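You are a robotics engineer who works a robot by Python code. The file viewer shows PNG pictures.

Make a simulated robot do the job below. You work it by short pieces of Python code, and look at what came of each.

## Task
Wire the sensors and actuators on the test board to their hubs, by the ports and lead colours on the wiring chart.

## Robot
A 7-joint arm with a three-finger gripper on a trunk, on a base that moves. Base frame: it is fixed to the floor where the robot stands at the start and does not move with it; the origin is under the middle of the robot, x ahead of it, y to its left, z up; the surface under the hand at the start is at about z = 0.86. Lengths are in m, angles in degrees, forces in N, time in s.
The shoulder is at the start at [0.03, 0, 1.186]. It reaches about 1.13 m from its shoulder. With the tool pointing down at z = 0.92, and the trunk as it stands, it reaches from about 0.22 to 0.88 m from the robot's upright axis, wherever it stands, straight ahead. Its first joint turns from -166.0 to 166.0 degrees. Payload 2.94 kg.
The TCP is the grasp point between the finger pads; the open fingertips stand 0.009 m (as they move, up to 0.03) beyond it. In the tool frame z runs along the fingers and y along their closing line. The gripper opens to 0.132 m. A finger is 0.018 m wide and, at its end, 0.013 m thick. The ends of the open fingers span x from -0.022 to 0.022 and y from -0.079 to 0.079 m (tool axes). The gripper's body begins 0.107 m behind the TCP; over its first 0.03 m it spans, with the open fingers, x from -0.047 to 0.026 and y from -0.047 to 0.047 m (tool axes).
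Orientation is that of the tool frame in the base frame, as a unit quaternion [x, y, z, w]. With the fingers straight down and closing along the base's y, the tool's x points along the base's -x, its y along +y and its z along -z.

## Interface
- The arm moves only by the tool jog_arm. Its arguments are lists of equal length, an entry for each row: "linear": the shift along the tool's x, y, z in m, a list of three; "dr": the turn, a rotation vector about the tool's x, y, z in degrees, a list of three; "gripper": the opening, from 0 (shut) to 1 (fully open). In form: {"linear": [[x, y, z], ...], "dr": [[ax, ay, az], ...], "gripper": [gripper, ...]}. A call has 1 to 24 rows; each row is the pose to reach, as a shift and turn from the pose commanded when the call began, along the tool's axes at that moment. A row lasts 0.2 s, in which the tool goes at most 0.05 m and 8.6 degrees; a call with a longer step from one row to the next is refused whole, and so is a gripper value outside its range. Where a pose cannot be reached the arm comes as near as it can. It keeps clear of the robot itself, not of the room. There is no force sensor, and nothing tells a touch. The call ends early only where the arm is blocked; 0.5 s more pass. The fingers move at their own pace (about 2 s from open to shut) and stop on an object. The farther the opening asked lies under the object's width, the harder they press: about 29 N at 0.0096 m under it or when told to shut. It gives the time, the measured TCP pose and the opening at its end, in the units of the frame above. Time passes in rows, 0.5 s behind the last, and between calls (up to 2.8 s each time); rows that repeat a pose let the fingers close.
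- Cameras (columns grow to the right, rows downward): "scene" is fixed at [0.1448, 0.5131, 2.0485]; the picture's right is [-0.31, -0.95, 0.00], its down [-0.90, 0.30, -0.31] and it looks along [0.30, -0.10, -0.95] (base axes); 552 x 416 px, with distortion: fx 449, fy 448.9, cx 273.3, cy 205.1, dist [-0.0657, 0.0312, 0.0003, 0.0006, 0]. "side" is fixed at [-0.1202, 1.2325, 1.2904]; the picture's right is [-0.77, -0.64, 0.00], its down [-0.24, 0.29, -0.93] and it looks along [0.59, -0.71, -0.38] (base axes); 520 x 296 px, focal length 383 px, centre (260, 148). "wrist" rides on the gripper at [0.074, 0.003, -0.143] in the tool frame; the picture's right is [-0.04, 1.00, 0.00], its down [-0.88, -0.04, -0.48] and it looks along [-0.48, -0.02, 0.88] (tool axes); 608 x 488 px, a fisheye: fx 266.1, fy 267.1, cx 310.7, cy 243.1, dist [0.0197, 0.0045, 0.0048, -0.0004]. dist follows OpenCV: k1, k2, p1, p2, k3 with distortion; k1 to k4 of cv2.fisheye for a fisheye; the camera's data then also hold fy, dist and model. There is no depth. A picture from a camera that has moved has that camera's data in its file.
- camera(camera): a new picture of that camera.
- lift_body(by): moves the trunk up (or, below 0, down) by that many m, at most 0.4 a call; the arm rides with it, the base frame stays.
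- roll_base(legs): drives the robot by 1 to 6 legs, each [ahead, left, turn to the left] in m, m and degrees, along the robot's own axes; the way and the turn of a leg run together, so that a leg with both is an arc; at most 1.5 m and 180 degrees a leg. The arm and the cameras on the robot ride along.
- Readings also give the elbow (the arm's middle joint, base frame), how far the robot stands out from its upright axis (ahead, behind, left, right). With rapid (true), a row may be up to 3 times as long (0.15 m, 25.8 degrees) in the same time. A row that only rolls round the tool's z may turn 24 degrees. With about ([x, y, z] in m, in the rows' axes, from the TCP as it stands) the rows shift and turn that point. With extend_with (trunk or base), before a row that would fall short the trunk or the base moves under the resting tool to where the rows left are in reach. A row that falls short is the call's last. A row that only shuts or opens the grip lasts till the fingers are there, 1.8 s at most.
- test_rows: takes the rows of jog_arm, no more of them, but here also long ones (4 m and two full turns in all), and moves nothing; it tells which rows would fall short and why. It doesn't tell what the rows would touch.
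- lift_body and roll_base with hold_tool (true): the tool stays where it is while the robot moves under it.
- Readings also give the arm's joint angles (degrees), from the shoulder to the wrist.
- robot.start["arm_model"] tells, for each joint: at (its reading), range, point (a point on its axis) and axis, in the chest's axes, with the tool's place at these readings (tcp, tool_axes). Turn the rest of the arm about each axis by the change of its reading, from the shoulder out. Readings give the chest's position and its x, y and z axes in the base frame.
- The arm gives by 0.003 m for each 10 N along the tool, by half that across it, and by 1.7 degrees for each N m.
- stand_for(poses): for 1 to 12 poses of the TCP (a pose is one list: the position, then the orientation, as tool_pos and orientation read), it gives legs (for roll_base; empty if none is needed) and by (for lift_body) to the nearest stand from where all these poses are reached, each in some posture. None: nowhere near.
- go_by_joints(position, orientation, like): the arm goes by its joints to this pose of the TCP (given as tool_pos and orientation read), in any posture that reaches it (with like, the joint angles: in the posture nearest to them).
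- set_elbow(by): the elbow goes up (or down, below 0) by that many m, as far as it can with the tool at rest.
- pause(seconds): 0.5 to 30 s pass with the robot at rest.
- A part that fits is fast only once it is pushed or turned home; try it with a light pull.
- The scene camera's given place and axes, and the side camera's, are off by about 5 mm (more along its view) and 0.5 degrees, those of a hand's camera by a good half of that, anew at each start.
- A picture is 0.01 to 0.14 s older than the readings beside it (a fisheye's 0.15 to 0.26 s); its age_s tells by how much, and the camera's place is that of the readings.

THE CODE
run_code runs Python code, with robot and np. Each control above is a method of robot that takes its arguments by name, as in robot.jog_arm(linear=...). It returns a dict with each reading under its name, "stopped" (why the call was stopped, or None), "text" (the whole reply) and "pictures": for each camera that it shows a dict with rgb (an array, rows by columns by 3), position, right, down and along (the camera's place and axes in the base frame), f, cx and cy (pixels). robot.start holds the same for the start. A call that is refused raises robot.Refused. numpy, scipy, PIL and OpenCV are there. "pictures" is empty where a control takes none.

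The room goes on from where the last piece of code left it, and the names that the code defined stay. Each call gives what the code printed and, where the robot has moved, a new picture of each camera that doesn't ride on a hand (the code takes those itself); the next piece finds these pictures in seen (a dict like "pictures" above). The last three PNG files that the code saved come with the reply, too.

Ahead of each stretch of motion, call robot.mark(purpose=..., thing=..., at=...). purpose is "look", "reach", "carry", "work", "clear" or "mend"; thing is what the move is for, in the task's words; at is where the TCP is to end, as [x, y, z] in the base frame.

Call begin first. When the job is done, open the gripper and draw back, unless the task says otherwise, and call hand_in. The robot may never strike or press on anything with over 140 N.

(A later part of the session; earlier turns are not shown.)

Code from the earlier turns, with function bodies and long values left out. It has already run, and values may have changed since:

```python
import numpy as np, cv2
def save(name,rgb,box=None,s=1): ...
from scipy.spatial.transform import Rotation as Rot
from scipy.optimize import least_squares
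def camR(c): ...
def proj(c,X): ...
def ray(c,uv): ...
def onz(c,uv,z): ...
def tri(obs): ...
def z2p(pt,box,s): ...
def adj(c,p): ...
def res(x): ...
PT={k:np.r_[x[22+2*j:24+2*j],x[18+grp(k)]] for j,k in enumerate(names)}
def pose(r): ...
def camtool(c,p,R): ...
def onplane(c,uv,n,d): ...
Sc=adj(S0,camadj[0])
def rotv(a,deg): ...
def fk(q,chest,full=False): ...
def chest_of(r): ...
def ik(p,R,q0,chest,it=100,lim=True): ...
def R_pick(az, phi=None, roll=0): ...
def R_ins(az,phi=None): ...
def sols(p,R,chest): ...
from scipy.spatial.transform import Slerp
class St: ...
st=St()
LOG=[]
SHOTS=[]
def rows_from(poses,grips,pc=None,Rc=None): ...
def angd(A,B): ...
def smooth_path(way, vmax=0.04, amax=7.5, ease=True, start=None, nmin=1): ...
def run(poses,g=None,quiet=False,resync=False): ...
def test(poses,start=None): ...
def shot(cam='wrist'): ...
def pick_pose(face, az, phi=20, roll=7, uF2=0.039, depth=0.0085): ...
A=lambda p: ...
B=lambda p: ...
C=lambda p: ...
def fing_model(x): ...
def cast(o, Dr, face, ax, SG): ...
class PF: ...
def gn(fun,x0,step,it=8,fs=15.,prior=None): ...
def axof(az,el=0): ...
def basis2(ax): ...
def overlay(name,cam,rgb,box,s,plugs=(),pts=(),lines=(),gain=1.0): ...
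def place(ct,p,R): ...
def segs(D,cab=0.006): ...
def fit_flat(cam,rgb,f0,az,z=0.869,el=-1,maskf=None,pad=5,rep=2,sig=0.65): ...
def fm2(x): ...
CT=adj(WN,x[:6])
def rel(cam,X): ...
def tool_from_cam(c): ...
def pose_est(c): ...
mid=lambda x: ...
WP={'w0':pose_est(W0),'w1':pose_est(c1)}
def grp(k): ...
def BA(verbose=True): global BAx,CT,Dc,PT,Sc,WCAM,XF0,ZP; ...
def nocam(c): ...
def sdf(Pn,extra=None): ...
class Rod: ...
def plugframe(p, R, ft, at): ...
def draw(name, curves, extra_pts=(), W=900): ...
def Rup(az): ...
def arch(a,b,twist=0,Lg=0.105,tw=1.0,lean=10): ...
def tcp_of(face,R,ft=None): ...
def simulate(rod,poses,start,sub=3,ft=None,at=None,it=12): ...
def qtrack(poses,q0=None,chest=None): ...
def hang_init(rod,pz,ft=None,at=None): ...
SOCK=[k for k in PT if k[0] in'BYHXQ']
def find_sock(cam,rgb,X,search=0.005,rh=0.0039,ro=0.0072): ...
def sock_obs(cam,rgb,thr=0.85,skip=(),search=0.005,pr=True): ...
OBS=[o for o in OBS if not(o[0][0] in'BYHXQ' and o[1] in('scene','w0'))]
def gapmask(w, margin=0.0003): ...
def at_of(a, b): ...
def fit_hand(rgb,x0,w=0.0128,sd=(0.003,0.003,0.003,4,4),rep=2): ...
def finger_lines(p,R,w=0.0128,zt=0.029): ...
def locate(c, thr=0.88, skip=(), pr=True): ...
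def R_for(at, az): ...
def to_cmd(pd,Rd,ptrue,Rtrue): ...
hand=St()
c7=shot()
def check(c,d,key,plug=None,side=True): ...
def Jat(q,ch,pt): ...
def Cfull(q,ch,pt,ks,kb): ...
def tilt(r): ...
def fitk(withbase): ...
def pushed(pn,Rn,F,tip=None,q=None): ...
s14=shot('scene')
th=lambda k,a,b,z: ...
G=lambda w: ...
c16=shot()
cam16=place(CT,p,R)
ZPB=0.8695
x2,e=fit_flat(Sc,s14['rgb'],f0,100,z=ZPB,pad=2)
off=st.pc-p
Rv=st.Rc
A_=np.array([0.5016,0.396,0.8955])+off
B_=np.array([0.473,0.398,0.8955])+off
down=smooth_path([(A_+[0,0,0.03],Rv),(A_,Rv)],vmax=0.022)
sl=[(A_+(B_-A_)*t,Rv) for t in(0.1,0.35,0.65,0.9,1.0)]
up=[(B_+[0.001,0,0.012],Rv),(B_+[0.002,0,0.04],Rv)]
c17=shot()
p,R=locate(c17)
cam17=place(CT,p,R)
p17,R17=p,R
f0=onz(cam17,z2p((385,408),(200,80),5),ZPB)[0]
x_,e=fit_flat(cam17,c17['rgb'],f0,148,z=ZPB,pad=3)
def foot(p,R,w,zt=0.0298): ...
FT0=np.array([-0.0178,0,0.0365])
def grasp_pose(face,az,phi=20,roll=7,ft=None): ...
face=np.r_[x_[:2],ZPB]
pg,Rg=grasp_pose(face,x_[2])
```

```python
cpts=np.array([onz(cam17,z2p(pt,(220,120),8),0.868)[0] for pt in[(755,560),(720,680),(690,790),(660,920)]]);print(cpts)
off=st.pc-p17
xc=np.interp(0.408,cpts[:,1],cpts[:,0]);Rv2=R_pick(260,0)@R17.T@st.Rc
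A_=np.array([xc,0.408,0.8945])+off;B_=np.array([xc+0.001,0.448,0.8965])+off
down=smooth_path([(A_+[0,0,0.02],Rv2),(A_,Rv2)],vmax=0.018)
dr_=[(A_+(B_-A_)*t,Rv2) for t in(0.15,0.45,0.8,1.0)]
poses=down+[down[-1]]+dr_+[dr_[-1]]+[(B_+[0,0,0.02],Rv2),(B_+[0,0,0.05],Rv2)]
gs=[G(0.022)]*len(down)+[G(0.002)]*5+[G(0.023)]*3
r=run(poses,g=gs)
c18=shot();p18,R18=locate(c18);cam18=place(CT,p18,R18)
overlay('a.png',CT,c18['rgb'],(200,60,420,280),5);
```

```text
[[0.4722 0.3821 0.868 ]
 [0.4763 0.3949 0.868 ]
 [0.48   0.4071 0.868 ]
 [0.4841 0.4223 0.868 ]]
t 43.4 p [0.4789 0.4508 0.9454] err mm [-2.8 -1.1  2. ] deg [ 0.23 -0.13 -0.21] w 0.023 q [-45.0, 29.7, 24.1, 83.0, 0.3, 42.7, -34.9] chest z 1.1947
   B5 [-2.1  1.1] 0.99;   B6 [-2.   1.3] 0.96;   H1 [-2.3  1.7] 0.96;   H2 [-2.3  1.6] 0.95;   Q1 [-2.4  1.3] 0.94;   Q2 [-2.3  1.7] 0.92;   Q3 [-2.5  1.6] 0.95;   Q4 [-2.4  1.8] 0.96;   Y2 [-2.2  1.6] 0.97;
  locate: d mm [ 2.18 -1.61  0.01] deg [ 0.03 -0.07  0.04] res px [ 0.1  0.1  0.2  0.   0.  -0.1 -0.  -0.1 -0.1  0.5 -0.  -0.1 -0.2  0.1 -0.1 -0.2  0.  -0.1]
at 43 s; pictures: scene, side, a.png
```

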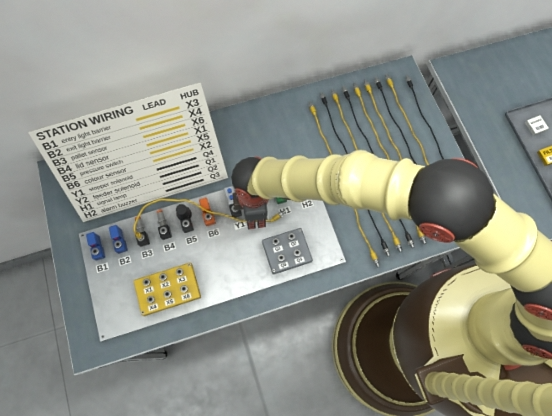

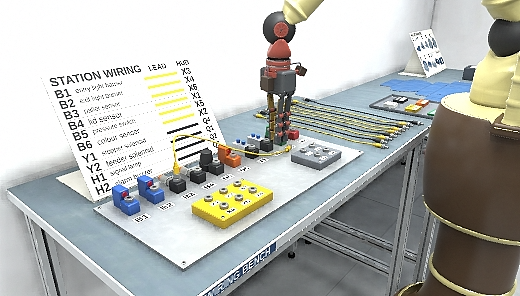

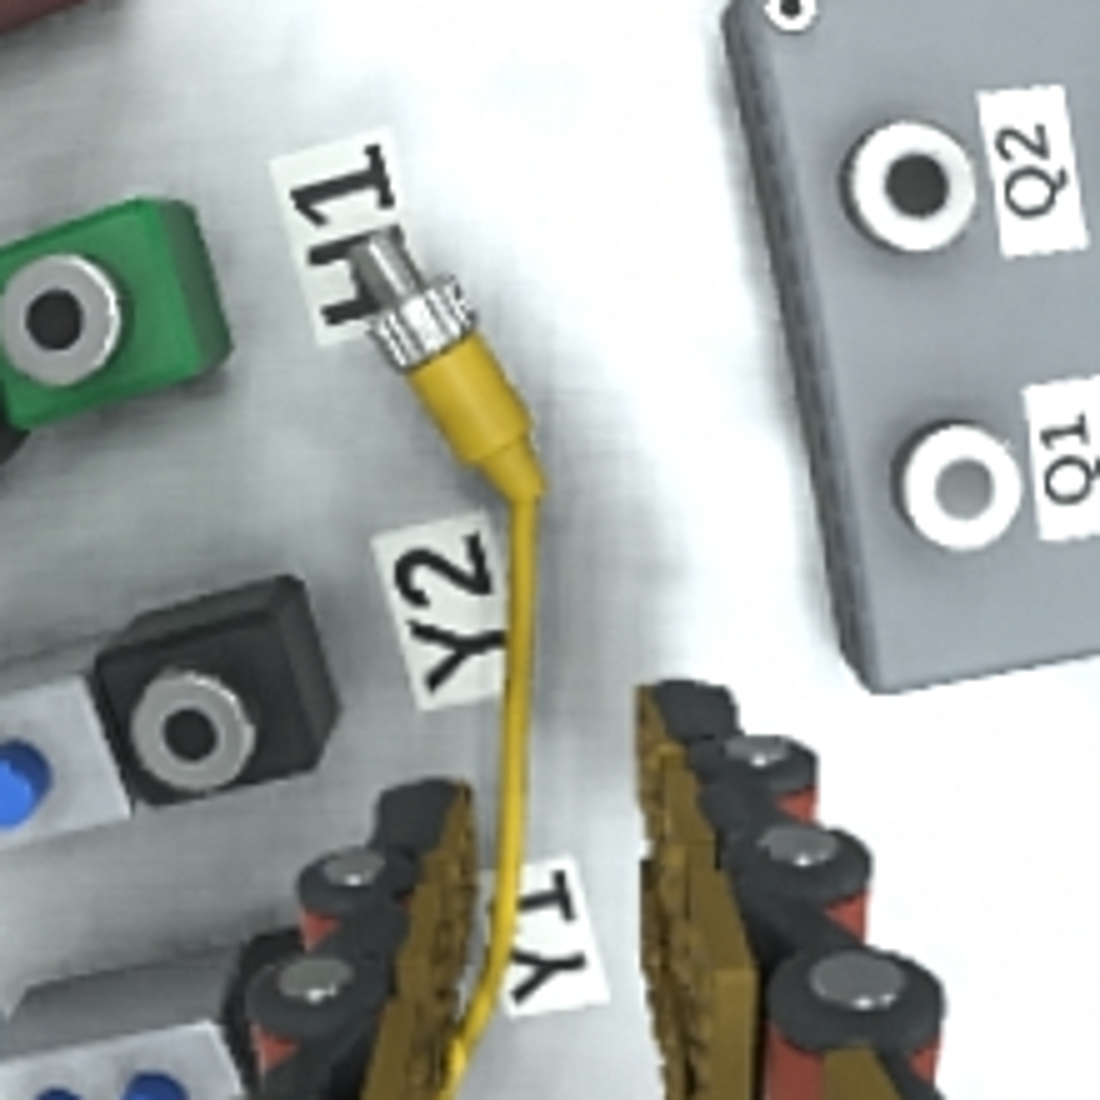

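```python
def add_shot(key,c,thr=0.9):
    WP[key]=pose_est(c)
    for k,uv in sock_obs(place(CT,*WP[key]),c['rgb'],thr,pr=False).items():OBS.append((k,key,uv,0.2))
for key,c in[('w7',c7),('w16',c16),('w17',c17),('w18',c18)]:add_shot(key,c)
BA()
p18,R18=locate(c18);cam18=place(CT,p18,R18)
f0=onz(cam18,z2p((410,300),(200,60),5),ZPB)[0]
x_,e=fit_flat(cam18,c18['rgb'],f0,112,z=ZPB,pad=3);print(x_,e)
face=np.r_[x_[:2],ZPB];azg=x_[2];pg,Rg=grasp_pose(face,azg)
overlay('a.png',cam18,c18['rgb'],(220,80,380,220),7,[(face,axof(x_[2],-1))],lines=foot(pg,Rg,0.024));
path=smooth_path([(np.array([0.478,0.425,0.955]),R_pick(186,8)),(pg+[0,0,0.04],Rg)],amax=8.2);print(len(path),test(path));print(np.round(qtrack(path)[::4]))
```

```text
rms 0.6160518400848228 mount [3.149  0.7547 1.579 ] [0.2682 0.2306 0.4091] [0.1143 0.2803 0.0474] [0.0611 0.07   0.0616] ztip 0.0298512552861827
[-1.8456  3.9033 -1.0994] [-0.3941 -0.2384  0.0038]
[-3.896   3.2914  2.8529] [-0.2929 -0.0496  0.0886]
z [0.8999 0.898  0.8657 0.8646] [0.0005 0.0006 0.0014 0.0007]
w0 [-0.0543  0.1181  0.7616] [ 0.0227 -0.0457 -0.0591]
w1 [ 0.0023  1.1675 -0.1171] [-0.0263  0.0078 -0.0492]
w2 [-0.9718  0.3332 -0.2527] [ 0.0412  0.0093 -0.0259]
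w4 [-0.3763 -0.0746 -0.3648] [-0.0354 -0.0073 -0.0088]
w5 [-0.206   0.4367 -0.1089] [ 0.0513  0.0271 -0.0126]
w6 [ 0.1366  0.1512 -0.7034] [-0.0071  0.0027  0.0254]
w7 [-0.5789  0.2383 -0.2668] [ 0.027   0.0106 -0.0421]
w16 [ 1.1807 -0.7187  0.4811] [-0.0325  0.003   0.04  ]
w17 [-0.027  -1.06    1.1181] [-0.0421 -0.0093  0.0451]
w18 [ 1.5793 -0.8306 -0.3206] [ 0.0566 -0.0452  0.0046]
   B5 [-1.6  0.8] 0.99;   B6 [-1.5  0.9] 0.96;   H1 [-1.5  0.8] 0.96;   H2 [-1.4  0.6] 0.95;   Q1 [-1.7  0.7] 0.94;   Q2 [-1.7  0.9] 0.92;   Q3 [-2.   0.9] 0.95;   Q4 [-1.9  0.8] 0.96;   Y2 [-1.5  0.9] 0.97;
  locate: d mm [ 1.58 -0.83 -0.32] deg [ 0.06 -0.04  0.  ] res px [-0.   0.   0.   0.   0.  -0.   0.   0.   0.1  0.2  0.  -0.2 -0.1  0.1 -0.1 -0.  -0.1 -0.1]
[  0.4881   0.3756 109.144 ] 31.447301711898003
20 every row is in reach
[[-45.  30.  24.  82.   0.  43. -31.   0.]
 [-45.  27.  26.  86.  -2.  37.   3.   0.]
 [-45.  24.  27.  89.  -8.  34.  40.   0.]
 [-48.  23.  30.  88. -21.  36.  85.   0.]
 [-50.  24.  32.  84. -27.  43. 123.   0.]]
at 43 s; pictures: scene, side, a.png
```

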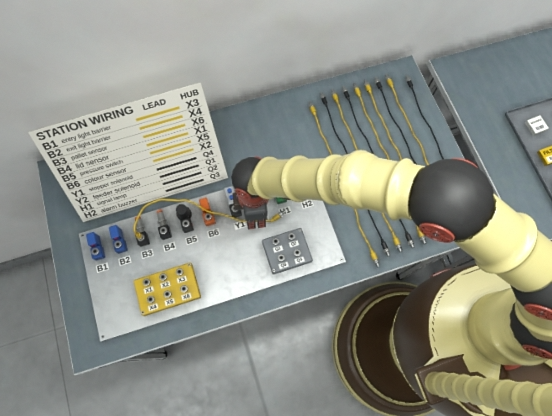

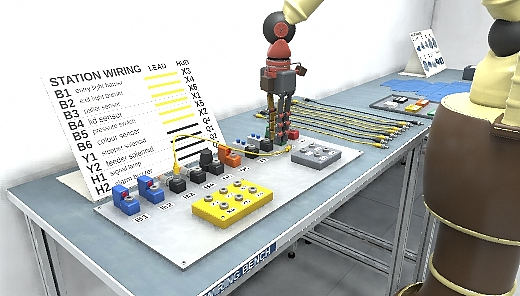

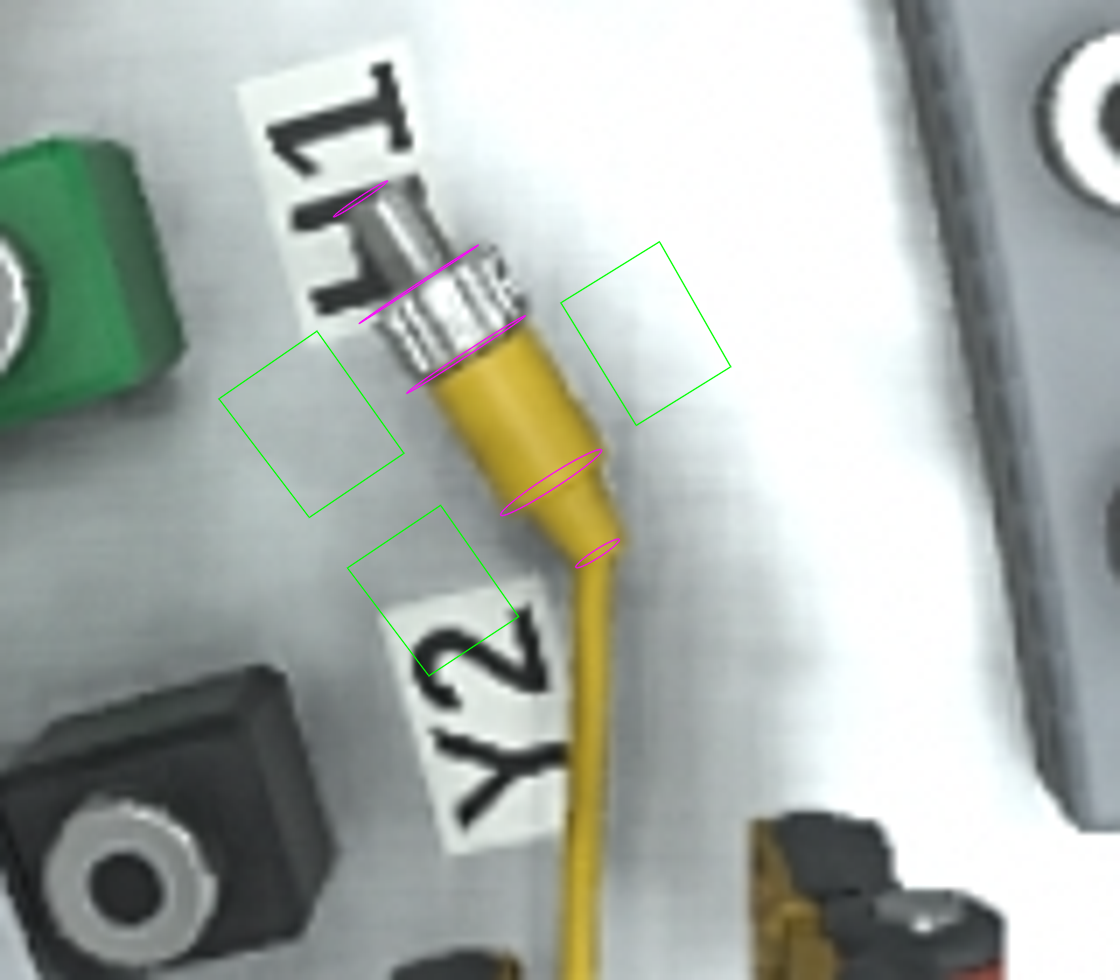

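```python
robot.mark(purpose='reach',thing='yellow lead from B3, second plug',at=pg.tolist())
r=run(path,g=G(0.024))
c19=shot();p19,R19=locate(c19);cam19=place(CT,p19,R19)
def chroma(rgb):
    a=rgb.astype(float);y=((a[...,0]+a[...,1])/2-a[...,2]);return y[...,None]*np.ones(3)
def fit_multi(views,face,az,el=-1,sd=(.01,.01,.005,20,5),use_chroma=True,pad=4):
    x=np.r_[face,az,el];x00=x.copy()
    for k in range(2):
        pfs=[PF(c,chroma(im) if use_chroma else im,x[:3],axof(x[3],x[4]),pad=pad,umax=0.037) for c,im in views]
        x,e=gn(lambda x:np.concatenate([pf.resid(x[:3],axof(x[3],x[4])) for pf in pfs]),x,[3e-4,3e-4,3e-4,1,1],prior=(x00,np.array(sd)))
    return x,e
xm,e=fit_multi([(cam18,c18['rgb']),(cam19,c19['rgb'])],face,108);print(xm,e)
pg,Rg=grasp_pose(xm[:3],xm[3])
overlay('a.png',cam19,c19['rgb'],(250,130,380,260),8,[(xm[:3],axof(*xm[3:]))],lines=foot(pg,Rg,0.024));print(pg,p19-st.pc)
```

```text
t 47.8 p [0.4749 0.4018 0.9391] err mm [-0.4 -0.3  1.6] deg [-0.22  0.15 -0.16] w 0.0239 q [-51.1, 24.8, 33.8, 80.7, -27.7, 49.1, 143.3] chest z 1.1946
   Q3 [-1.5 -2.4] 0.95;   Q4 [-2.4 -2.8] 0.96;   Y1 [-0.4 -4.4] 0.96;   Y2 [-1.2 -4.6] 0.98;
  locate: d mm [ 1.71  3.64 -0.34] deg [0.03 0.03 0.66] res px [-0.1  0.2  0.2 -0.1  0.  -0.1  0.1 -0.1]
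[  0.486    0.3751   0.8728 106.6031  -2.9113] 6.214465674228576
[0.4744 0.4021 0.9008] [0.0001 0.0018 0.0023]
at 48 s; pictures: scene, side, a.png
```

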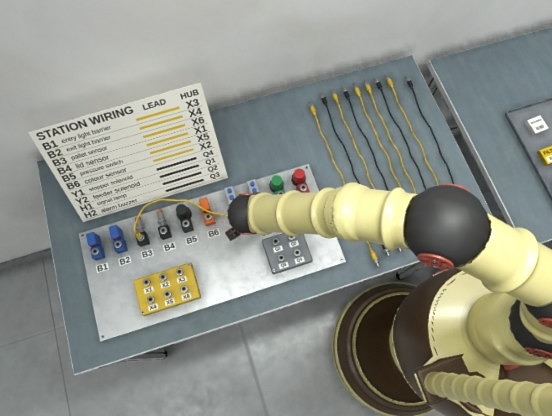

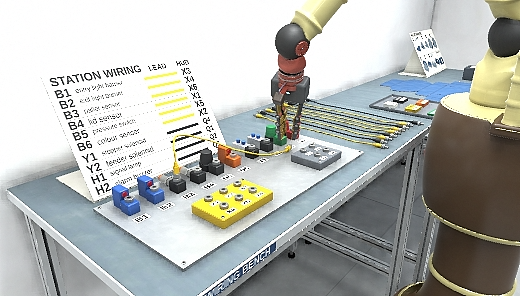

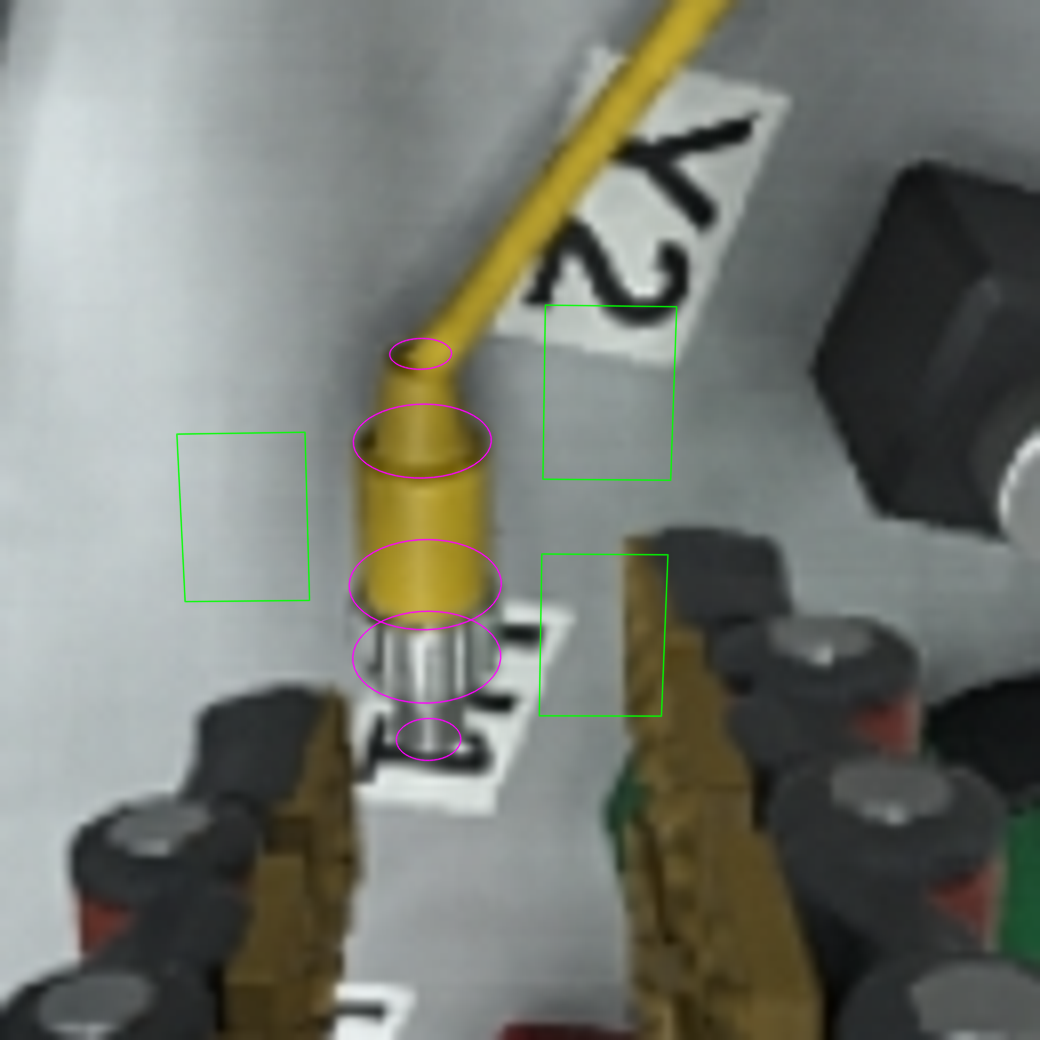

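```python
def locate(c,thr=0.88,skip=(),pr=True,sp=0.001,sr=0.13):
    pe,Re=tool_from_cam(c);o=sock_obs(place(CT,pe,Re),c['rgb'],thr,skip,pr=False,search=0.006)
    if not o:
        if pr:print('  no sockets seen')
        return pe,Re
    X=np.array([PT[k] for k in o]);U=np.array(list(o.values()))
    def f(d):return np.r_[((proj(place(CT,pe+d[:3],Rot.from_rotvec(d[3:]).as_matrix()@Re),X)-U)/0.2).ravel(),d[:3]/sp,np.degrees(d[3:])/sr]
    s=least_squares(f,np.zeros(6),x_scale=1e-3,loss='soft_l1',f_scale=2);d=s.x
    p,R=pe+d[:3],Rot.from_rotvec(d[3:]).as_matrix()@Re
    if pr:print('  locate',list(o),'d mm',np.round(d[:3]*1e3,1),'deg',np.round(np.degrees(d[3:]),2),'max res px',np.round(np.abs(s.fun[:-6]*.2).max(),2),'| true-cmd',np.round((p-st.pc)*1e3,1),np.round(np.degrees(Rot.from_matrix(R@st.Rc.T).as_rotvec()),2))
    return p,R
c20=shot();print(tool_from_cam(c19)[0],tool_from_cam(c20)[0],c19['age_s']);locate(c19);p20,R20=locate(c20);cam20=place(CT,p20,R20)
xm,e=fit_multi([(cam18,c18['rgb']),(cam20,c20['rgb'])],face,108);print(xm,e)
xm2,e=fit_multi([(cam20,c20['rgb'])],xm[:3],108,sd=(.01,.01,.0001,20,5));print(xm2,e)
print(grasp_pose(xm[:3],xm[3])[0])
```

```text
[0.4723 0.3987 0.9412] [0.4723 0.3987 0.9412] 0.168
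  locate ['Q3', 'Q4'] d mm [ 2.5  3.2 -2.1] deg [ 0.06 -0.07  0.08] max res px 0.71 | true-cmd [-0.5 -0.2  1.7] [-0.27 -0.03 -0.19]
  locate ['Q3', 'Q4'] d mm [ 2.5  3.2 -2.1] deg [ 0.06 -0.07  0.08] max res px 0.71 | true-cmd [-0.5 -0.2  1.7] [-0.27 -0.03 -0.19]
[  0.4852   0.3747   0.8745 105.5629  -3.1828] 8.717297228700138
[  0.4847   0.3733   0.8745 105.2758  -7.8153] 8.583689615381617
[0.474  0.402  0.9025]
at 48 s; pictures: none, as the robot has not moved
```

```python
for c in SHOTS:
    if c['name']!='wrist':continue
    p1,R1=pose(c['r']);p2,R2=tool_from_cam(c)
    pf_,Rf=fk(np.array(c['r']['joint angles']),chest_of(c['r']))
    print(c['r']['clock'],'cam-tcp',np.round((p2-p1)*1e3,1),np.round(np.degrees(Rot.from_matrix(R2@R1.T).as_rotvec()),2),' fk-tcp',np.round((pf_-p1)*1e3,1),np.round(np.degrees(Rot.from_matrix(Rf@R1.T).as_rotvec()),2))
overlay('a.png',cam19,c19['rgb'],(0,0,608,488),2,pts=[PT[k] for k in SOCK]);
```

```text
3.5 cam-tcp [-0.6 -1.   1.2] [-0.12 -0.06  0.05]  fk-tcp [-1.6 -1.3  3.7] [-0.01 -0.25 -0.  ]
4.8 cam-tcp [-0.4 -0.6  0.8] [-0.23  0.   -0.04]  fk-tcp [-4.5 -1.1  3.4] [-0.08 -0.16  0.02]
5.9 cam-tcp [-0.9 -0.8 -0. ] [-0.08  0.08  0.  ]  fk-tcp [-3.9 -1.4  4.2] [-0.01 -0.2   0.05]
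9.3 cam-tcp [-0.4  0.   1.5] [ 0.   -0.14 -0.09]  fk-tcp [-3.8 -1.5  3.2] [ 0.01 -0.33 -0.13]
12.9 cam-tcp [-1.4 -0.4 -0.8] [0.11 0.01 0.08]  fk-tcp [-4.8 -1.3  2.1] [ 0.09 -0.17  0.04]
20.3 cam-tcp [-1.6 -3.  -1.6] [ 0.05 -0.03  0.14]  fk-tcp [-0.7 -2.4  0.8] [-0.   -0.16  0.03]
22.5 cam-tcp [-1.6 -1.4  0. ] [-0.09  0.15 -0.01]  fk-tcp [-0.7 -1.5  3.9] [ 0.07 -0.19 -0.11]
24.3 cam-tcp [-2.2 -3.3  0.7] [-0.04  0.02  0.01]  fk-tcp [-2.  -1.7  5.6] [ 0.14 -0.23  0.06]
25.2 cam-tcp [-2.8 -0.2  1.2] [-0.13  0.1   0.07]  fk-tcp [-3.1 -1.1  3.2] [-0.01 -0.08  0.03]
25.9 cam-tcp [-1.7 -1.6 -1.7] [-0.02  0.01 -0.06]  fk-tcp [-4.  -1.6  3.3] [ 0.17 -0.16 -0.14]
26.9 cam-tcp [-1.6 -2.9 -0.4] [-0.13  0.03  0.03]  fk-tcp [-3.1 -3.6  2.7] [-0.05 -0.15 -0.01]
27.8 cam-tcp [-0.3 -3.  -0.3] [-0.1   0.07  0.04]  fk-tcp [-3.4 -0.9  1.9] [ 0.03 -0.17 -0.07]
29.1 cam-tcp [-1.3 -0.4  0.2] [-0.22  0.14 -0.08]  fk-tcp [-2.7 -0.5  4.9] [ 0.07 -0.08 -0.14]
30.0 cam-tcp [-1.6 -0.6  0.8] [-0.02  0.01  0.01]  fk-tcp [-3.1 -1.2  4.6] [ 0.09 -0.19 -0.03]
32.1 cam-tcp [-2.  -1.8 -0.3] [-0.01  0.19 -0.02]  fk-tcp [-3.2 -1.4  3.7] [ 0.16 -0.1   0.01]
35.9 cam-tcp [-1.6  0.5  0.8] [ 0.08 -0.01  0.13]  fk-tcp [-3.1 -1.1  5.1] [ 0.09 -0.12  0.08]
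38.8 cam-tcp [-0.8  1.3 -0.7] [0.26 0.12 0.08]  fk-tcp [-2.4 -0.5  3.7] [ 0.19 -0.15  0.  ]
43.4 cam-tcp [-2.4  0.2 -1.1] [ 0.03  0.16 -0.03]  fk-tcp [-3.5 -1.3  1.2] [ 0.04  0.01 -0.02]
47.8 cam-tcp [-2.6 -3.1  2.1] [-0.12 -0.12 -0.11]  fk-tcp [-3.1 -2.3  3.1] [ 0.21 -0.33 -0.03]
47.8 cam-tcp [-2.6 -3.1  2.1] [-0.12 -0.12 -0.11]  fk-tcp [-3.1 -2.3  3.1] [ 0.21 -0.33 -0.03]
at 48 s; pictures: a.png
```

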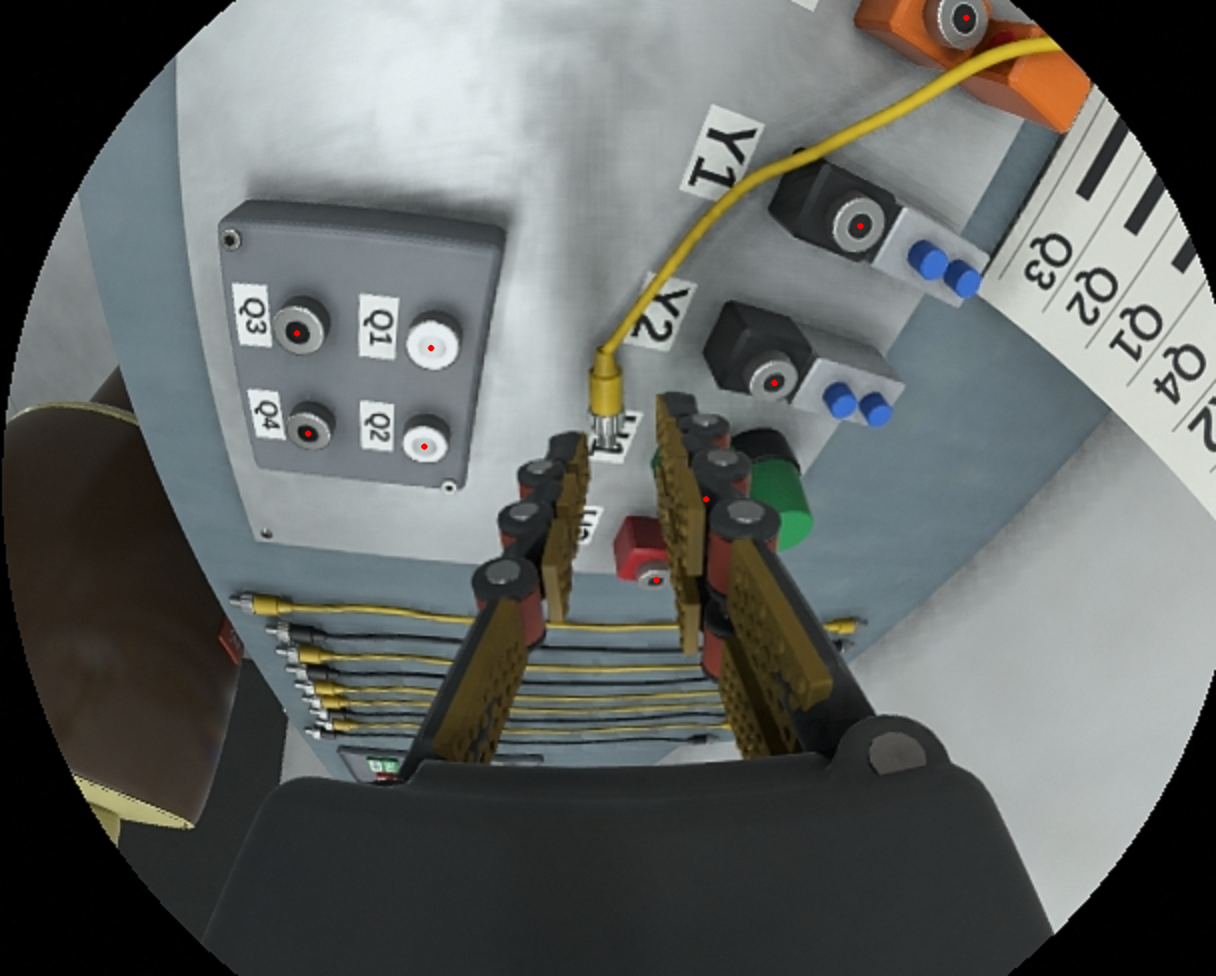

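```python
def locate(c,thr=0.88,skip=(),pr=True,sp=0.0012,sr=0.15):
    pe,Re=pose_est(c);d=np.zeros(6)
    for it in range(2):
        o=sock_obs(place(CT,pe+d[:3],Rot.from_rotvec(d[3:]).as_matrix()@Re),c['rgb'],thr,skip,pr=False,search=0.006 if it==0 else 0.004)
        if not o:
            if pr:print('  no sockets seen')
            return pe,Re
        X=np.array([PT[k] for k in o]);U=np.array(list(o.values()))
        def f(d):return np.r_[((proj(place(CT,pe+d[:3],Rot.from_rotvec(d[3:]).as_matrix()@Re),X)-U)/0.2).ravel(),d[:3]/sp,np.degrees(d[3:])/sr]
        s=least_squares(f,d,x_scale=1e-3,loss='soft_l1',f_scale=2);d=s.x
    p,R=pe+d[:3],Rot.from_rotvec(d[3:]).as_matrix()@Re
    if pr:print('  locate',list(o),'d mm',np.round(d[:3]*1e3,1),'deg',np.round(np.degrees(d[3:]),2),'max res px',np.round(np.abs(s.fun[:-6]*.2).max(),2),'| true-cmd',np.round((p-st.pc)*1e3,1),np.round(np.degrees(Rot.from_matrix(R@st.Rc.T).as_rotvec()),2))
    return p,R
print(np.abs(c19['rgb'].astype(int)-c20['rgb']).mean())
cam18=place(CT,*locate(c18,sp=.004,sr=.6));p19,R19=locate(c19,sp=.004,sr=.6);cam19=place(CT,p19,R19)
xm,e=fit_multi([(cam18,c18['rgb']),(cam19,c19['rgb'])],face,108);print(xm,e)
print(grasp_pose(xm[:3],xm[3])[0])
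_sp=smooth_path
def smooth_path(way,vmax=0.04,amax=7.5,start=None,settle=True,ein=True,nmin=1):
    way=[(st.pc,st.Rc) if start is None else start]+list(way)
    d=[max(np.linalg.norm(b[0]-a[0])/vmax,angd(a[1],b[1])/amax,1e-3) for a,b in zip(way[:-1],way[1:])]
    s=np.r_[0,np.cumsum(d)];N=400;ss=np.linspace(0,s[-1],N)
    Pp=np.array([np.interp(ss,s,[w_[0][i] for w_ in way]) for i in range(3)]).T
    Q=Slerp(s,Rot.from_matrix([w_[1] for w_ in way]))(ss).as_quat()
    for i in range(1,N):
        if Q[i]@Q[i-1]<0:Q[i]*=-1
    if len(way)>2:
        from scipy.ndimage import gaussian_filter1d
        sg=min(0.8,min(d)/3)/s[-1]*N
        if sg>0.5:
            def sm(A):
                B=np.r_[2*A[0]-A[:0:-1],A,2*A[-1]-A[-2::-1]];return gaussian_filter1d(B,sg,axis=0)[N-1:2*N-1]
            Pp=sm(Pp);Q=sm(Q);Q/=np.linalg.norm(Q,axis=1)[:,None]
    head=[.55] if ein else [];tail=[.6,.2,.02] if settle else []
    m=max(0,int(np.ceil(s[-1]-sum(head)-sum(tail))));v=np.r_[head,np.ones(m),tail];t=np.cumsum(v)/v.sum()
    out=[]
    for tt in t:
        f=tt*(N-1);i=min(int(f),N-2);a=f-i
        out.append((Pp[i]*(1-a)+Pp[i+1]*a,Rot.from_quat(Q[i]*(1-a)+Q[i+1]*a).as_matrix()))
    out[-1]=way[-1]
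    return out
print([np.round((np.array(L_[2]['tool_pos'])-L_[0])*1e3,1).tolist() for L_ in LOG])
```

```text
11.831034746189244
  locate ['B5', 'B6', 'H1', 'H2', 'Q1', 'Q2', 'Q3', 'Q4', 'Y2'] d mm [ 1.6 -0.9 -0.3] deg [ 0.08 -0.05  0.  ] max res px 0.22 | true-cmd [ 4. 48.  7.] [-11.56  25.79 149.56]
  locate ['H2', 'Q3', 'Q4', 'Y1', 'Y2'] d mm [ 1.5  3.4 -0.4] deg [ 0.44 -0.12  0.89] max res px 0.15 | true-cmd [-0.2  1.6  2.2] [ 0.16 -0.02  0.67]
[  0.4862   0.3751   0.8725 106.8959  -3.1403] 6.176708545362905
[0.4744 0.4021 0.9005]
[[-1.2, -2.0, 0.5], [-1.4, -1.8, 3.6], [-0.4, -1.5, 1.7], [0.6, -1.0, 1.4], [0.1, -0.7, 1.9], [1.9, 0.3, 2.9], [1.4, -1.5, 1.2], [0.5, -0.4, 6.7], [-0.0, -2.5, 9.0], [0.7, -1.6, 11.7], [-0.3, -0.1, 16.1], [0.2, -0.6, -0.4], [2.6, 1.6, 14.8], [0.1, -3.0, -4.0], [1.5, -1.1, 1.7], [-1.6, -1.7, 1.5], [-0.7, -2.7, 2.0], [-2.8, -1.1, 2.0], [-0.4, -0.3, 1.6]]
at 48 s; pictures: none, as the robot has not moved
```

```python
OFF=np.array([-0.0004,-0.0010,0.0016])
FT0=np.array([-0.0176,0,0.0364])
pg,Rg=grasp_pose(xm[:3],106.9)
def grab(pg,Rg,off=None,press=0.0015,w0=0.024):
    off=OFF if off is None else off
    t=pg-off-[0,0,press];lean=-Rg[:,2]*[1,1,0];ya=Rg[:,1]*[1,1,0];ya/=np.linalg.norm(ya);lat=ya*(lean@ya)
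    path=smooth_path([(t+[0,0,0.016]+lat*0.016,Rg),(t,Rg)],vmax=0.02,settle=False)
    path=path[:-1]+[(t+[0,0,0.003]+lat*.003,Rg),(t,Rg),(t,Rg)]
    return run(path,g=[G(w0)]*(len(path)-1)+[0.0])
t_before=tilt(st.r)[0]
r=grab(pg,Rg);print(tilt(r)[0]-t_before)
c21=shot();p21,R21=locate(c21)
x,e=fit_hand(c21['rgb'],np.r_[FT0,17.5,0]);print(x,e,'from geometry',R21.T@(xm[:3]-p21))
overlay('a.png',CT,c21['rgb'],(280,190,345,270),14,[(x[:3],at_of(*x[3:]))],gain=1.6);
```

```text
t 49.8 p [0.4759 0.403  0.9006] err mm [1.  0.1 3.2] deg [ 0.23 -0.32 -0.22] w 0.0131 q [-51.1, 28.5, 35.1, 78.5, -28.5, 47.0, 146.9] chest z 1.1947
[-0.0001 -0.0002]
  locate ['Q1', 'Q2', 'Q3', 'Q4', 'Y1', 'Y2'] d mm [ 0.6  3.2 -1.1] deg [-0.08  0.08 -0.05] max res px 0.48 | true-cmd [1.3 2.6 2.7] [ 0.08 -0.2  -0.23]
[-0.0129  0.0008  0.0357 36.2252 -1.0937] 15.29770161016821 from geometry [-0.0207 -0.0026  0.0367]
at 50 s; pictures: scene, side, a.png
```

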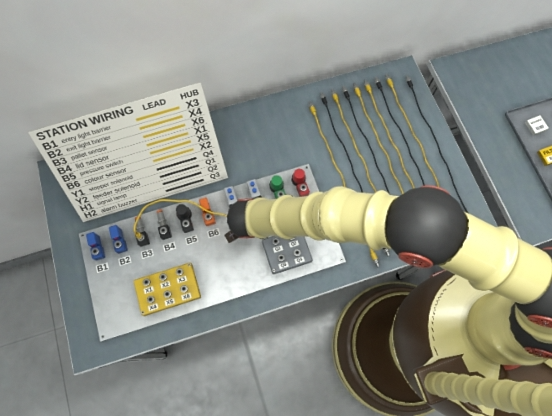

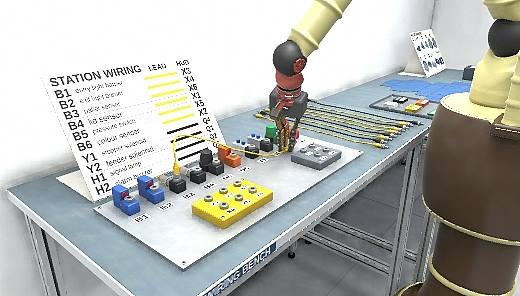

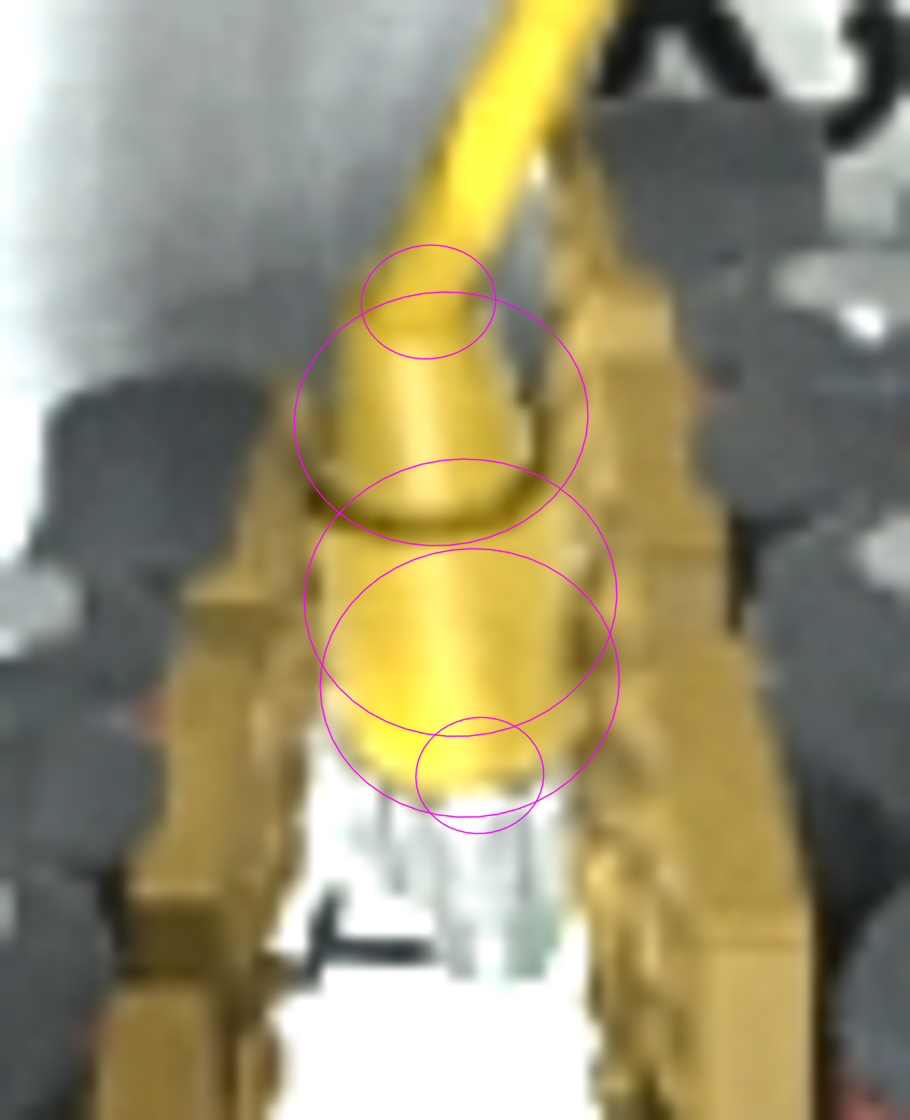

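```python
x,e=fit_hand(c21['rgb'],np.r_[-0.0212,0.0008,0.0367,17,-3],sd=(0.002,0.002,0.0005,1,4));print(x,e)
overlay('a.png',CT,c21['rgb'],(280,190,345,270),14,[(x[:3],at_of(*x[3:]))],gain=1.1);
```

```text
[-0.0218  0.0014  0.0369 19.092  -2.2666] 20.107029408347724
at 50 s; pictures: a.png
```

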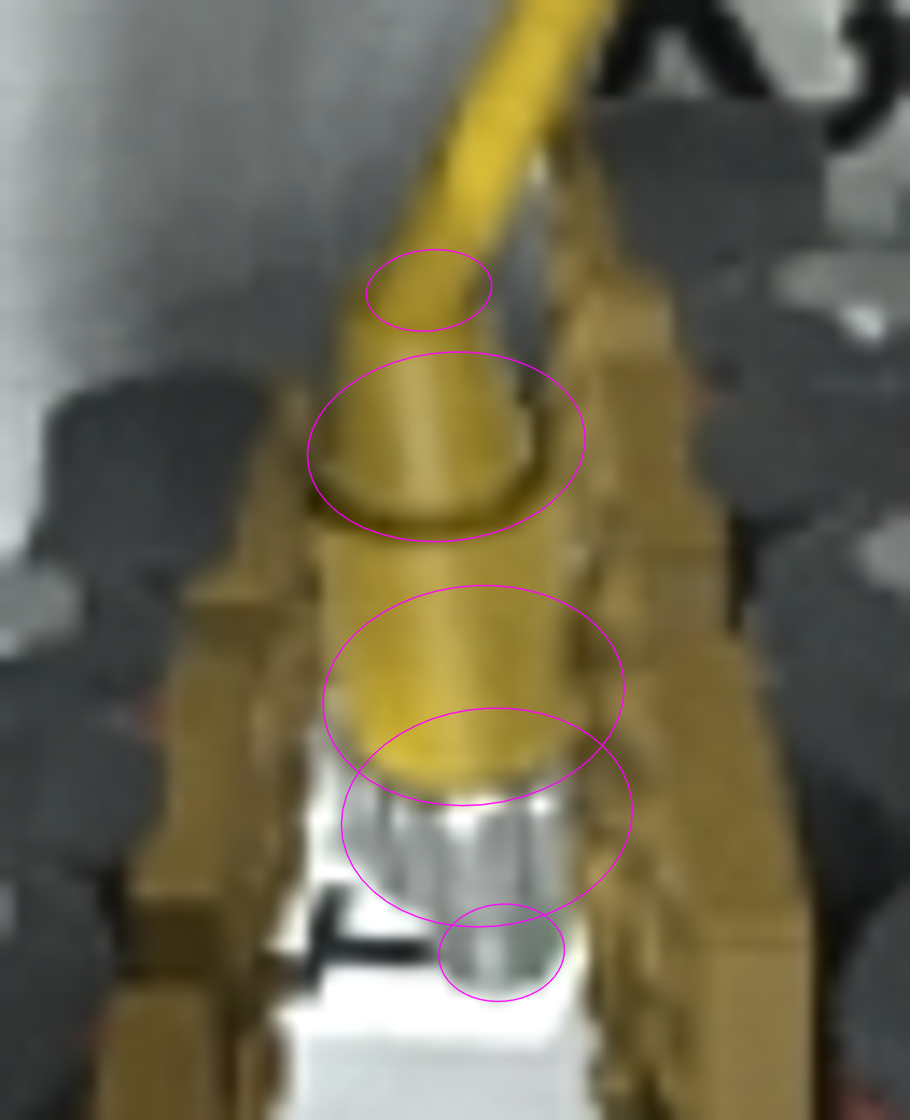

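```python
robot.mark(purpose='mend',thing='grip on the second plug',at=(st.pc-0.0042*axof(106.9)).tolist())
t=st.pc-0.0042*axof(106.9)
r=run([(st.pc,st.Rc),(t+[0,0,0.001],st.Rc),(t,st.Rc),(t,st.Rc)],g=[G(0.021)]*3+[0])
c22=shot();p22,R22=locate(c22)
x,e=fit_hand(c22['rgb'],np.r_[FT0,17.5,0],sd=(0.002,0.002,0.0005,1,4));print(x,e)
overlay('a.png',CT,c22['rgb'],(280,190,345,270),14,[(x[:3],at_of(*x[3:]))],gain=1.1);
```

```text
t 52.2 p [0.4755 0.3984 0.9017] err mm [-0.6 -0.4  4.3] deg [ 0.23 -0.32 -0.22] w 0.0131 q [-50.8, 28.0, 35.4, 79.0, -28.6, 46.6, 146.9] chest z 1.1946
  locate ['Q1', 'Q2', 'Q3', 'Q4', 'Y1', 'Y2'] d mm [ 0.9  2.9 -1. ] deg [-0.05  0.06 -0.04] max res px 0.41 | true-cmd [-0.   1.8  2.7] [ 0.19 -0.18 -0.22]
[-0.0187  0.0003  0.0366 18.484   0.1038] 21.647471583051434
at 52 s; pictures: scene, side, a.png
```

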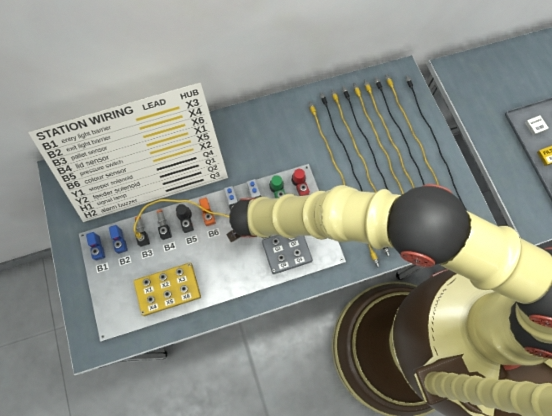

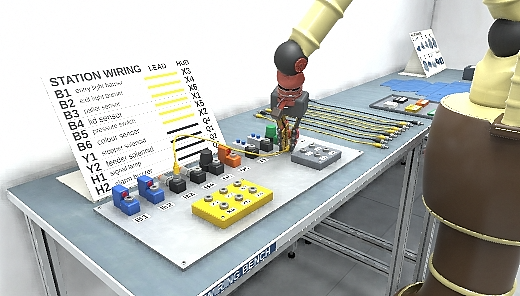

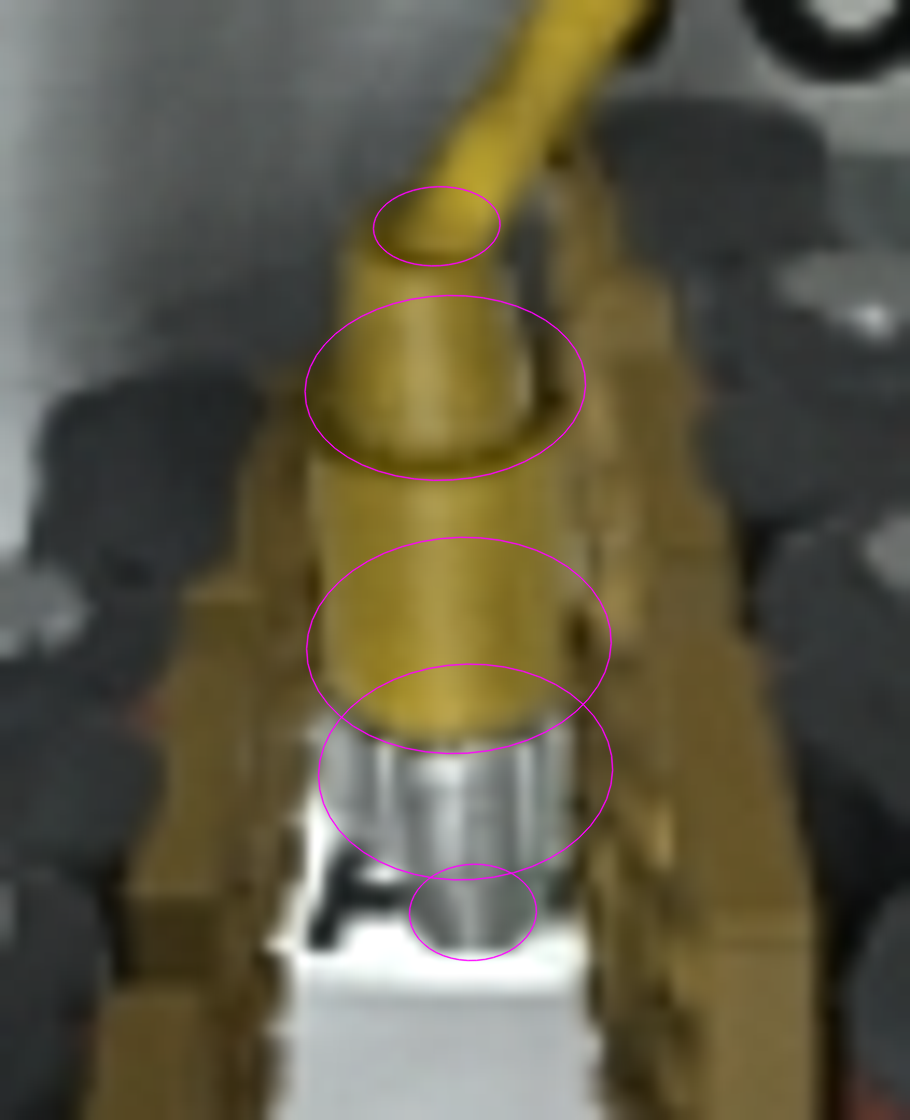

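```python
hand.ft=np.array([-0.0187,0.0001,0.0366]);hand.at=at_of(18,0)
def endframe(p,R,ft,at):
    pp,F=plugframe(p,R,ft,at);return pp,F@np.diag([-1,1,-1.])
def anchored(key,p,R,Lg=0.105,tw=1.0,extra=None):
    A=PT[key]+[0,0,.0375];B,F=endframe(p,R,hand.ft,hand.at);d=B-A;h=np.r_[d[:2],0];L_=np.linalg.norm(h);h/=L_
    P_=np.array([A,A+[0,0,.03],A+h*.05+[0,0,.065],A+h*.12+[0,0,.05],A+h*L_*.7-[0,0,.04],B-F[:,0]*.03,B,B+F[:,0]*.05])
    rod=Rod(Lg=Lg,tw=tw);rod.K[-1]/=2;rod.init(A,Rup(np.degrees(np.arctan2(h[1],h[0]))),P_);rod.rad[-3:]=-1;rod.w[-3:]=0;rod.mu=0;rod.extra=extra
    # roll the end frame to the relaxed twist
    Fy=rod.R[-1][:,1];a=np.degrees(np.arctan2(Fy@F[:,2],Fy@F[:,1]));rod.roll=rotv([1.,0,0],a);rod.tgt=(B,F@rod.roll)
    for k in range(4):rod.solve(40)
    rod.mu=0.5;return rod
def simulate2(rod,poses,start,sub=2,it=15):
    out=[];prev=start
    for p,R in poses:
        sl=Slerp([0,1],Rot.from_matrix([prev[1],R]))
        for t in np.arange(1,sub+1)/sub:
            B,F=endframe(prev[0]*(1-t)+p*t,sl(t).as_matrix(),hand.ft,hand.at);rod.tgt=(B,F@rod.roll);rod.solve(it)
        prev=(p,R);out.append(rod.J.copy())
    for k in range(5):rod.solve(50)
    out.append(rod.J.copy());return out
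def jpath(faces,qb,ts,qa=None):
    # orientations from a joint-space blend, positions from the given plug places
    qa=np.array(st.r['joint angles']) if qa is None else qa;ch=chest_of(st.r)
    return [tcp_of(f,fk(qa+(qb-qa)*t,ch)[1],hand.ft) for f,t in zip(faces,ts)]
tg=PT['X6'];f0=st.pc+st.Rc@hand.ft;fin=[]
for az in(90,60,20,0):
    Rd=R_for(hand.at,az);end=tcp_of(tg+[0,0,0.016],Rd,hand.ft)
    sl=Slerp([0,1],Rot.from_matrix([st.Rc,Rd]))
    way=[(st.pc+[0,0.005,0.05],st.Rc),tcp_of([0.42,0.50,0.99],sl(.45).as_matrix(),hand.ft),tcp_of(tg+[0,-0.01,0.07],sl(.95).as_matrix(),hand.ft),end]
    path=smooth_path(way)
    for Lg in(0.095,0.11):
        rod=anchored('B3',st.pc,st.Rc,Lg);out=simulate2(rod,path,(st.pc,st.Rc));print(az,Lg,out[-1][8]);fin.append(out[-1])
    print(len(path),test(path))
draw('a.png',fin)
```

```text
90 0.095 [0.3687 0.8362 0.9697]
90 0.11 [0.4533 0.7236 1.1122]
18 every row is in reach
60 0.095 [0.3748 0.841  0.9769]
60 0.11 [0.4551 0.7207 1.1121]
18 would fall short: row 12, 13, 14, 15, 16, 17, 18 (row 12: joint 3 at its end (1 is at the shoulder); short by 0.016 m and 5.0 degrees; the last pose is in reach with the trunk moved by -0.05 m; with extend_with the robot looks for a place from which the rows are in reach)
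20 0.095 [0.383  0.8461 0.9835]
20 0.11 [0.4551 0.7206 1.112 ]
20 would fall short: row 8, 9, 10, 11, 12, 13, 14, 15, 16, 17, 18, 19, 20 (row 8: joint 3, 7 at its end (1 is at the shoulder); short by 0.02 m and 7.0 degrees; another posture of the arm reaches the last pose; with extend_with the robot looks for a place from which the rows are in reach)
0 0.095 [0.3871 0.8483 0.9856]
0 0.11 [0.4552 0.7205 1.112 ]
22 would fall short: row 7, 8, 9, 10, 11, 12, 13, 14, 15, 16, 17, 18, 19, 20, 21, 22 (row 7: joint 3, 7 at its end (1 is at the shoulder); short by 0.008 m and 3.0 degrees; no clear posture reaches the last pose from here; it does with the base -0.071 m ahead and 0.071 to the left; it does with the tool turned by [3.0, 11.0, 10.0] degrees about the base axes; with extend_with the robot looks for a place from which the rows are in reach)
at 52 s; pictures: scene, side, a.png
```

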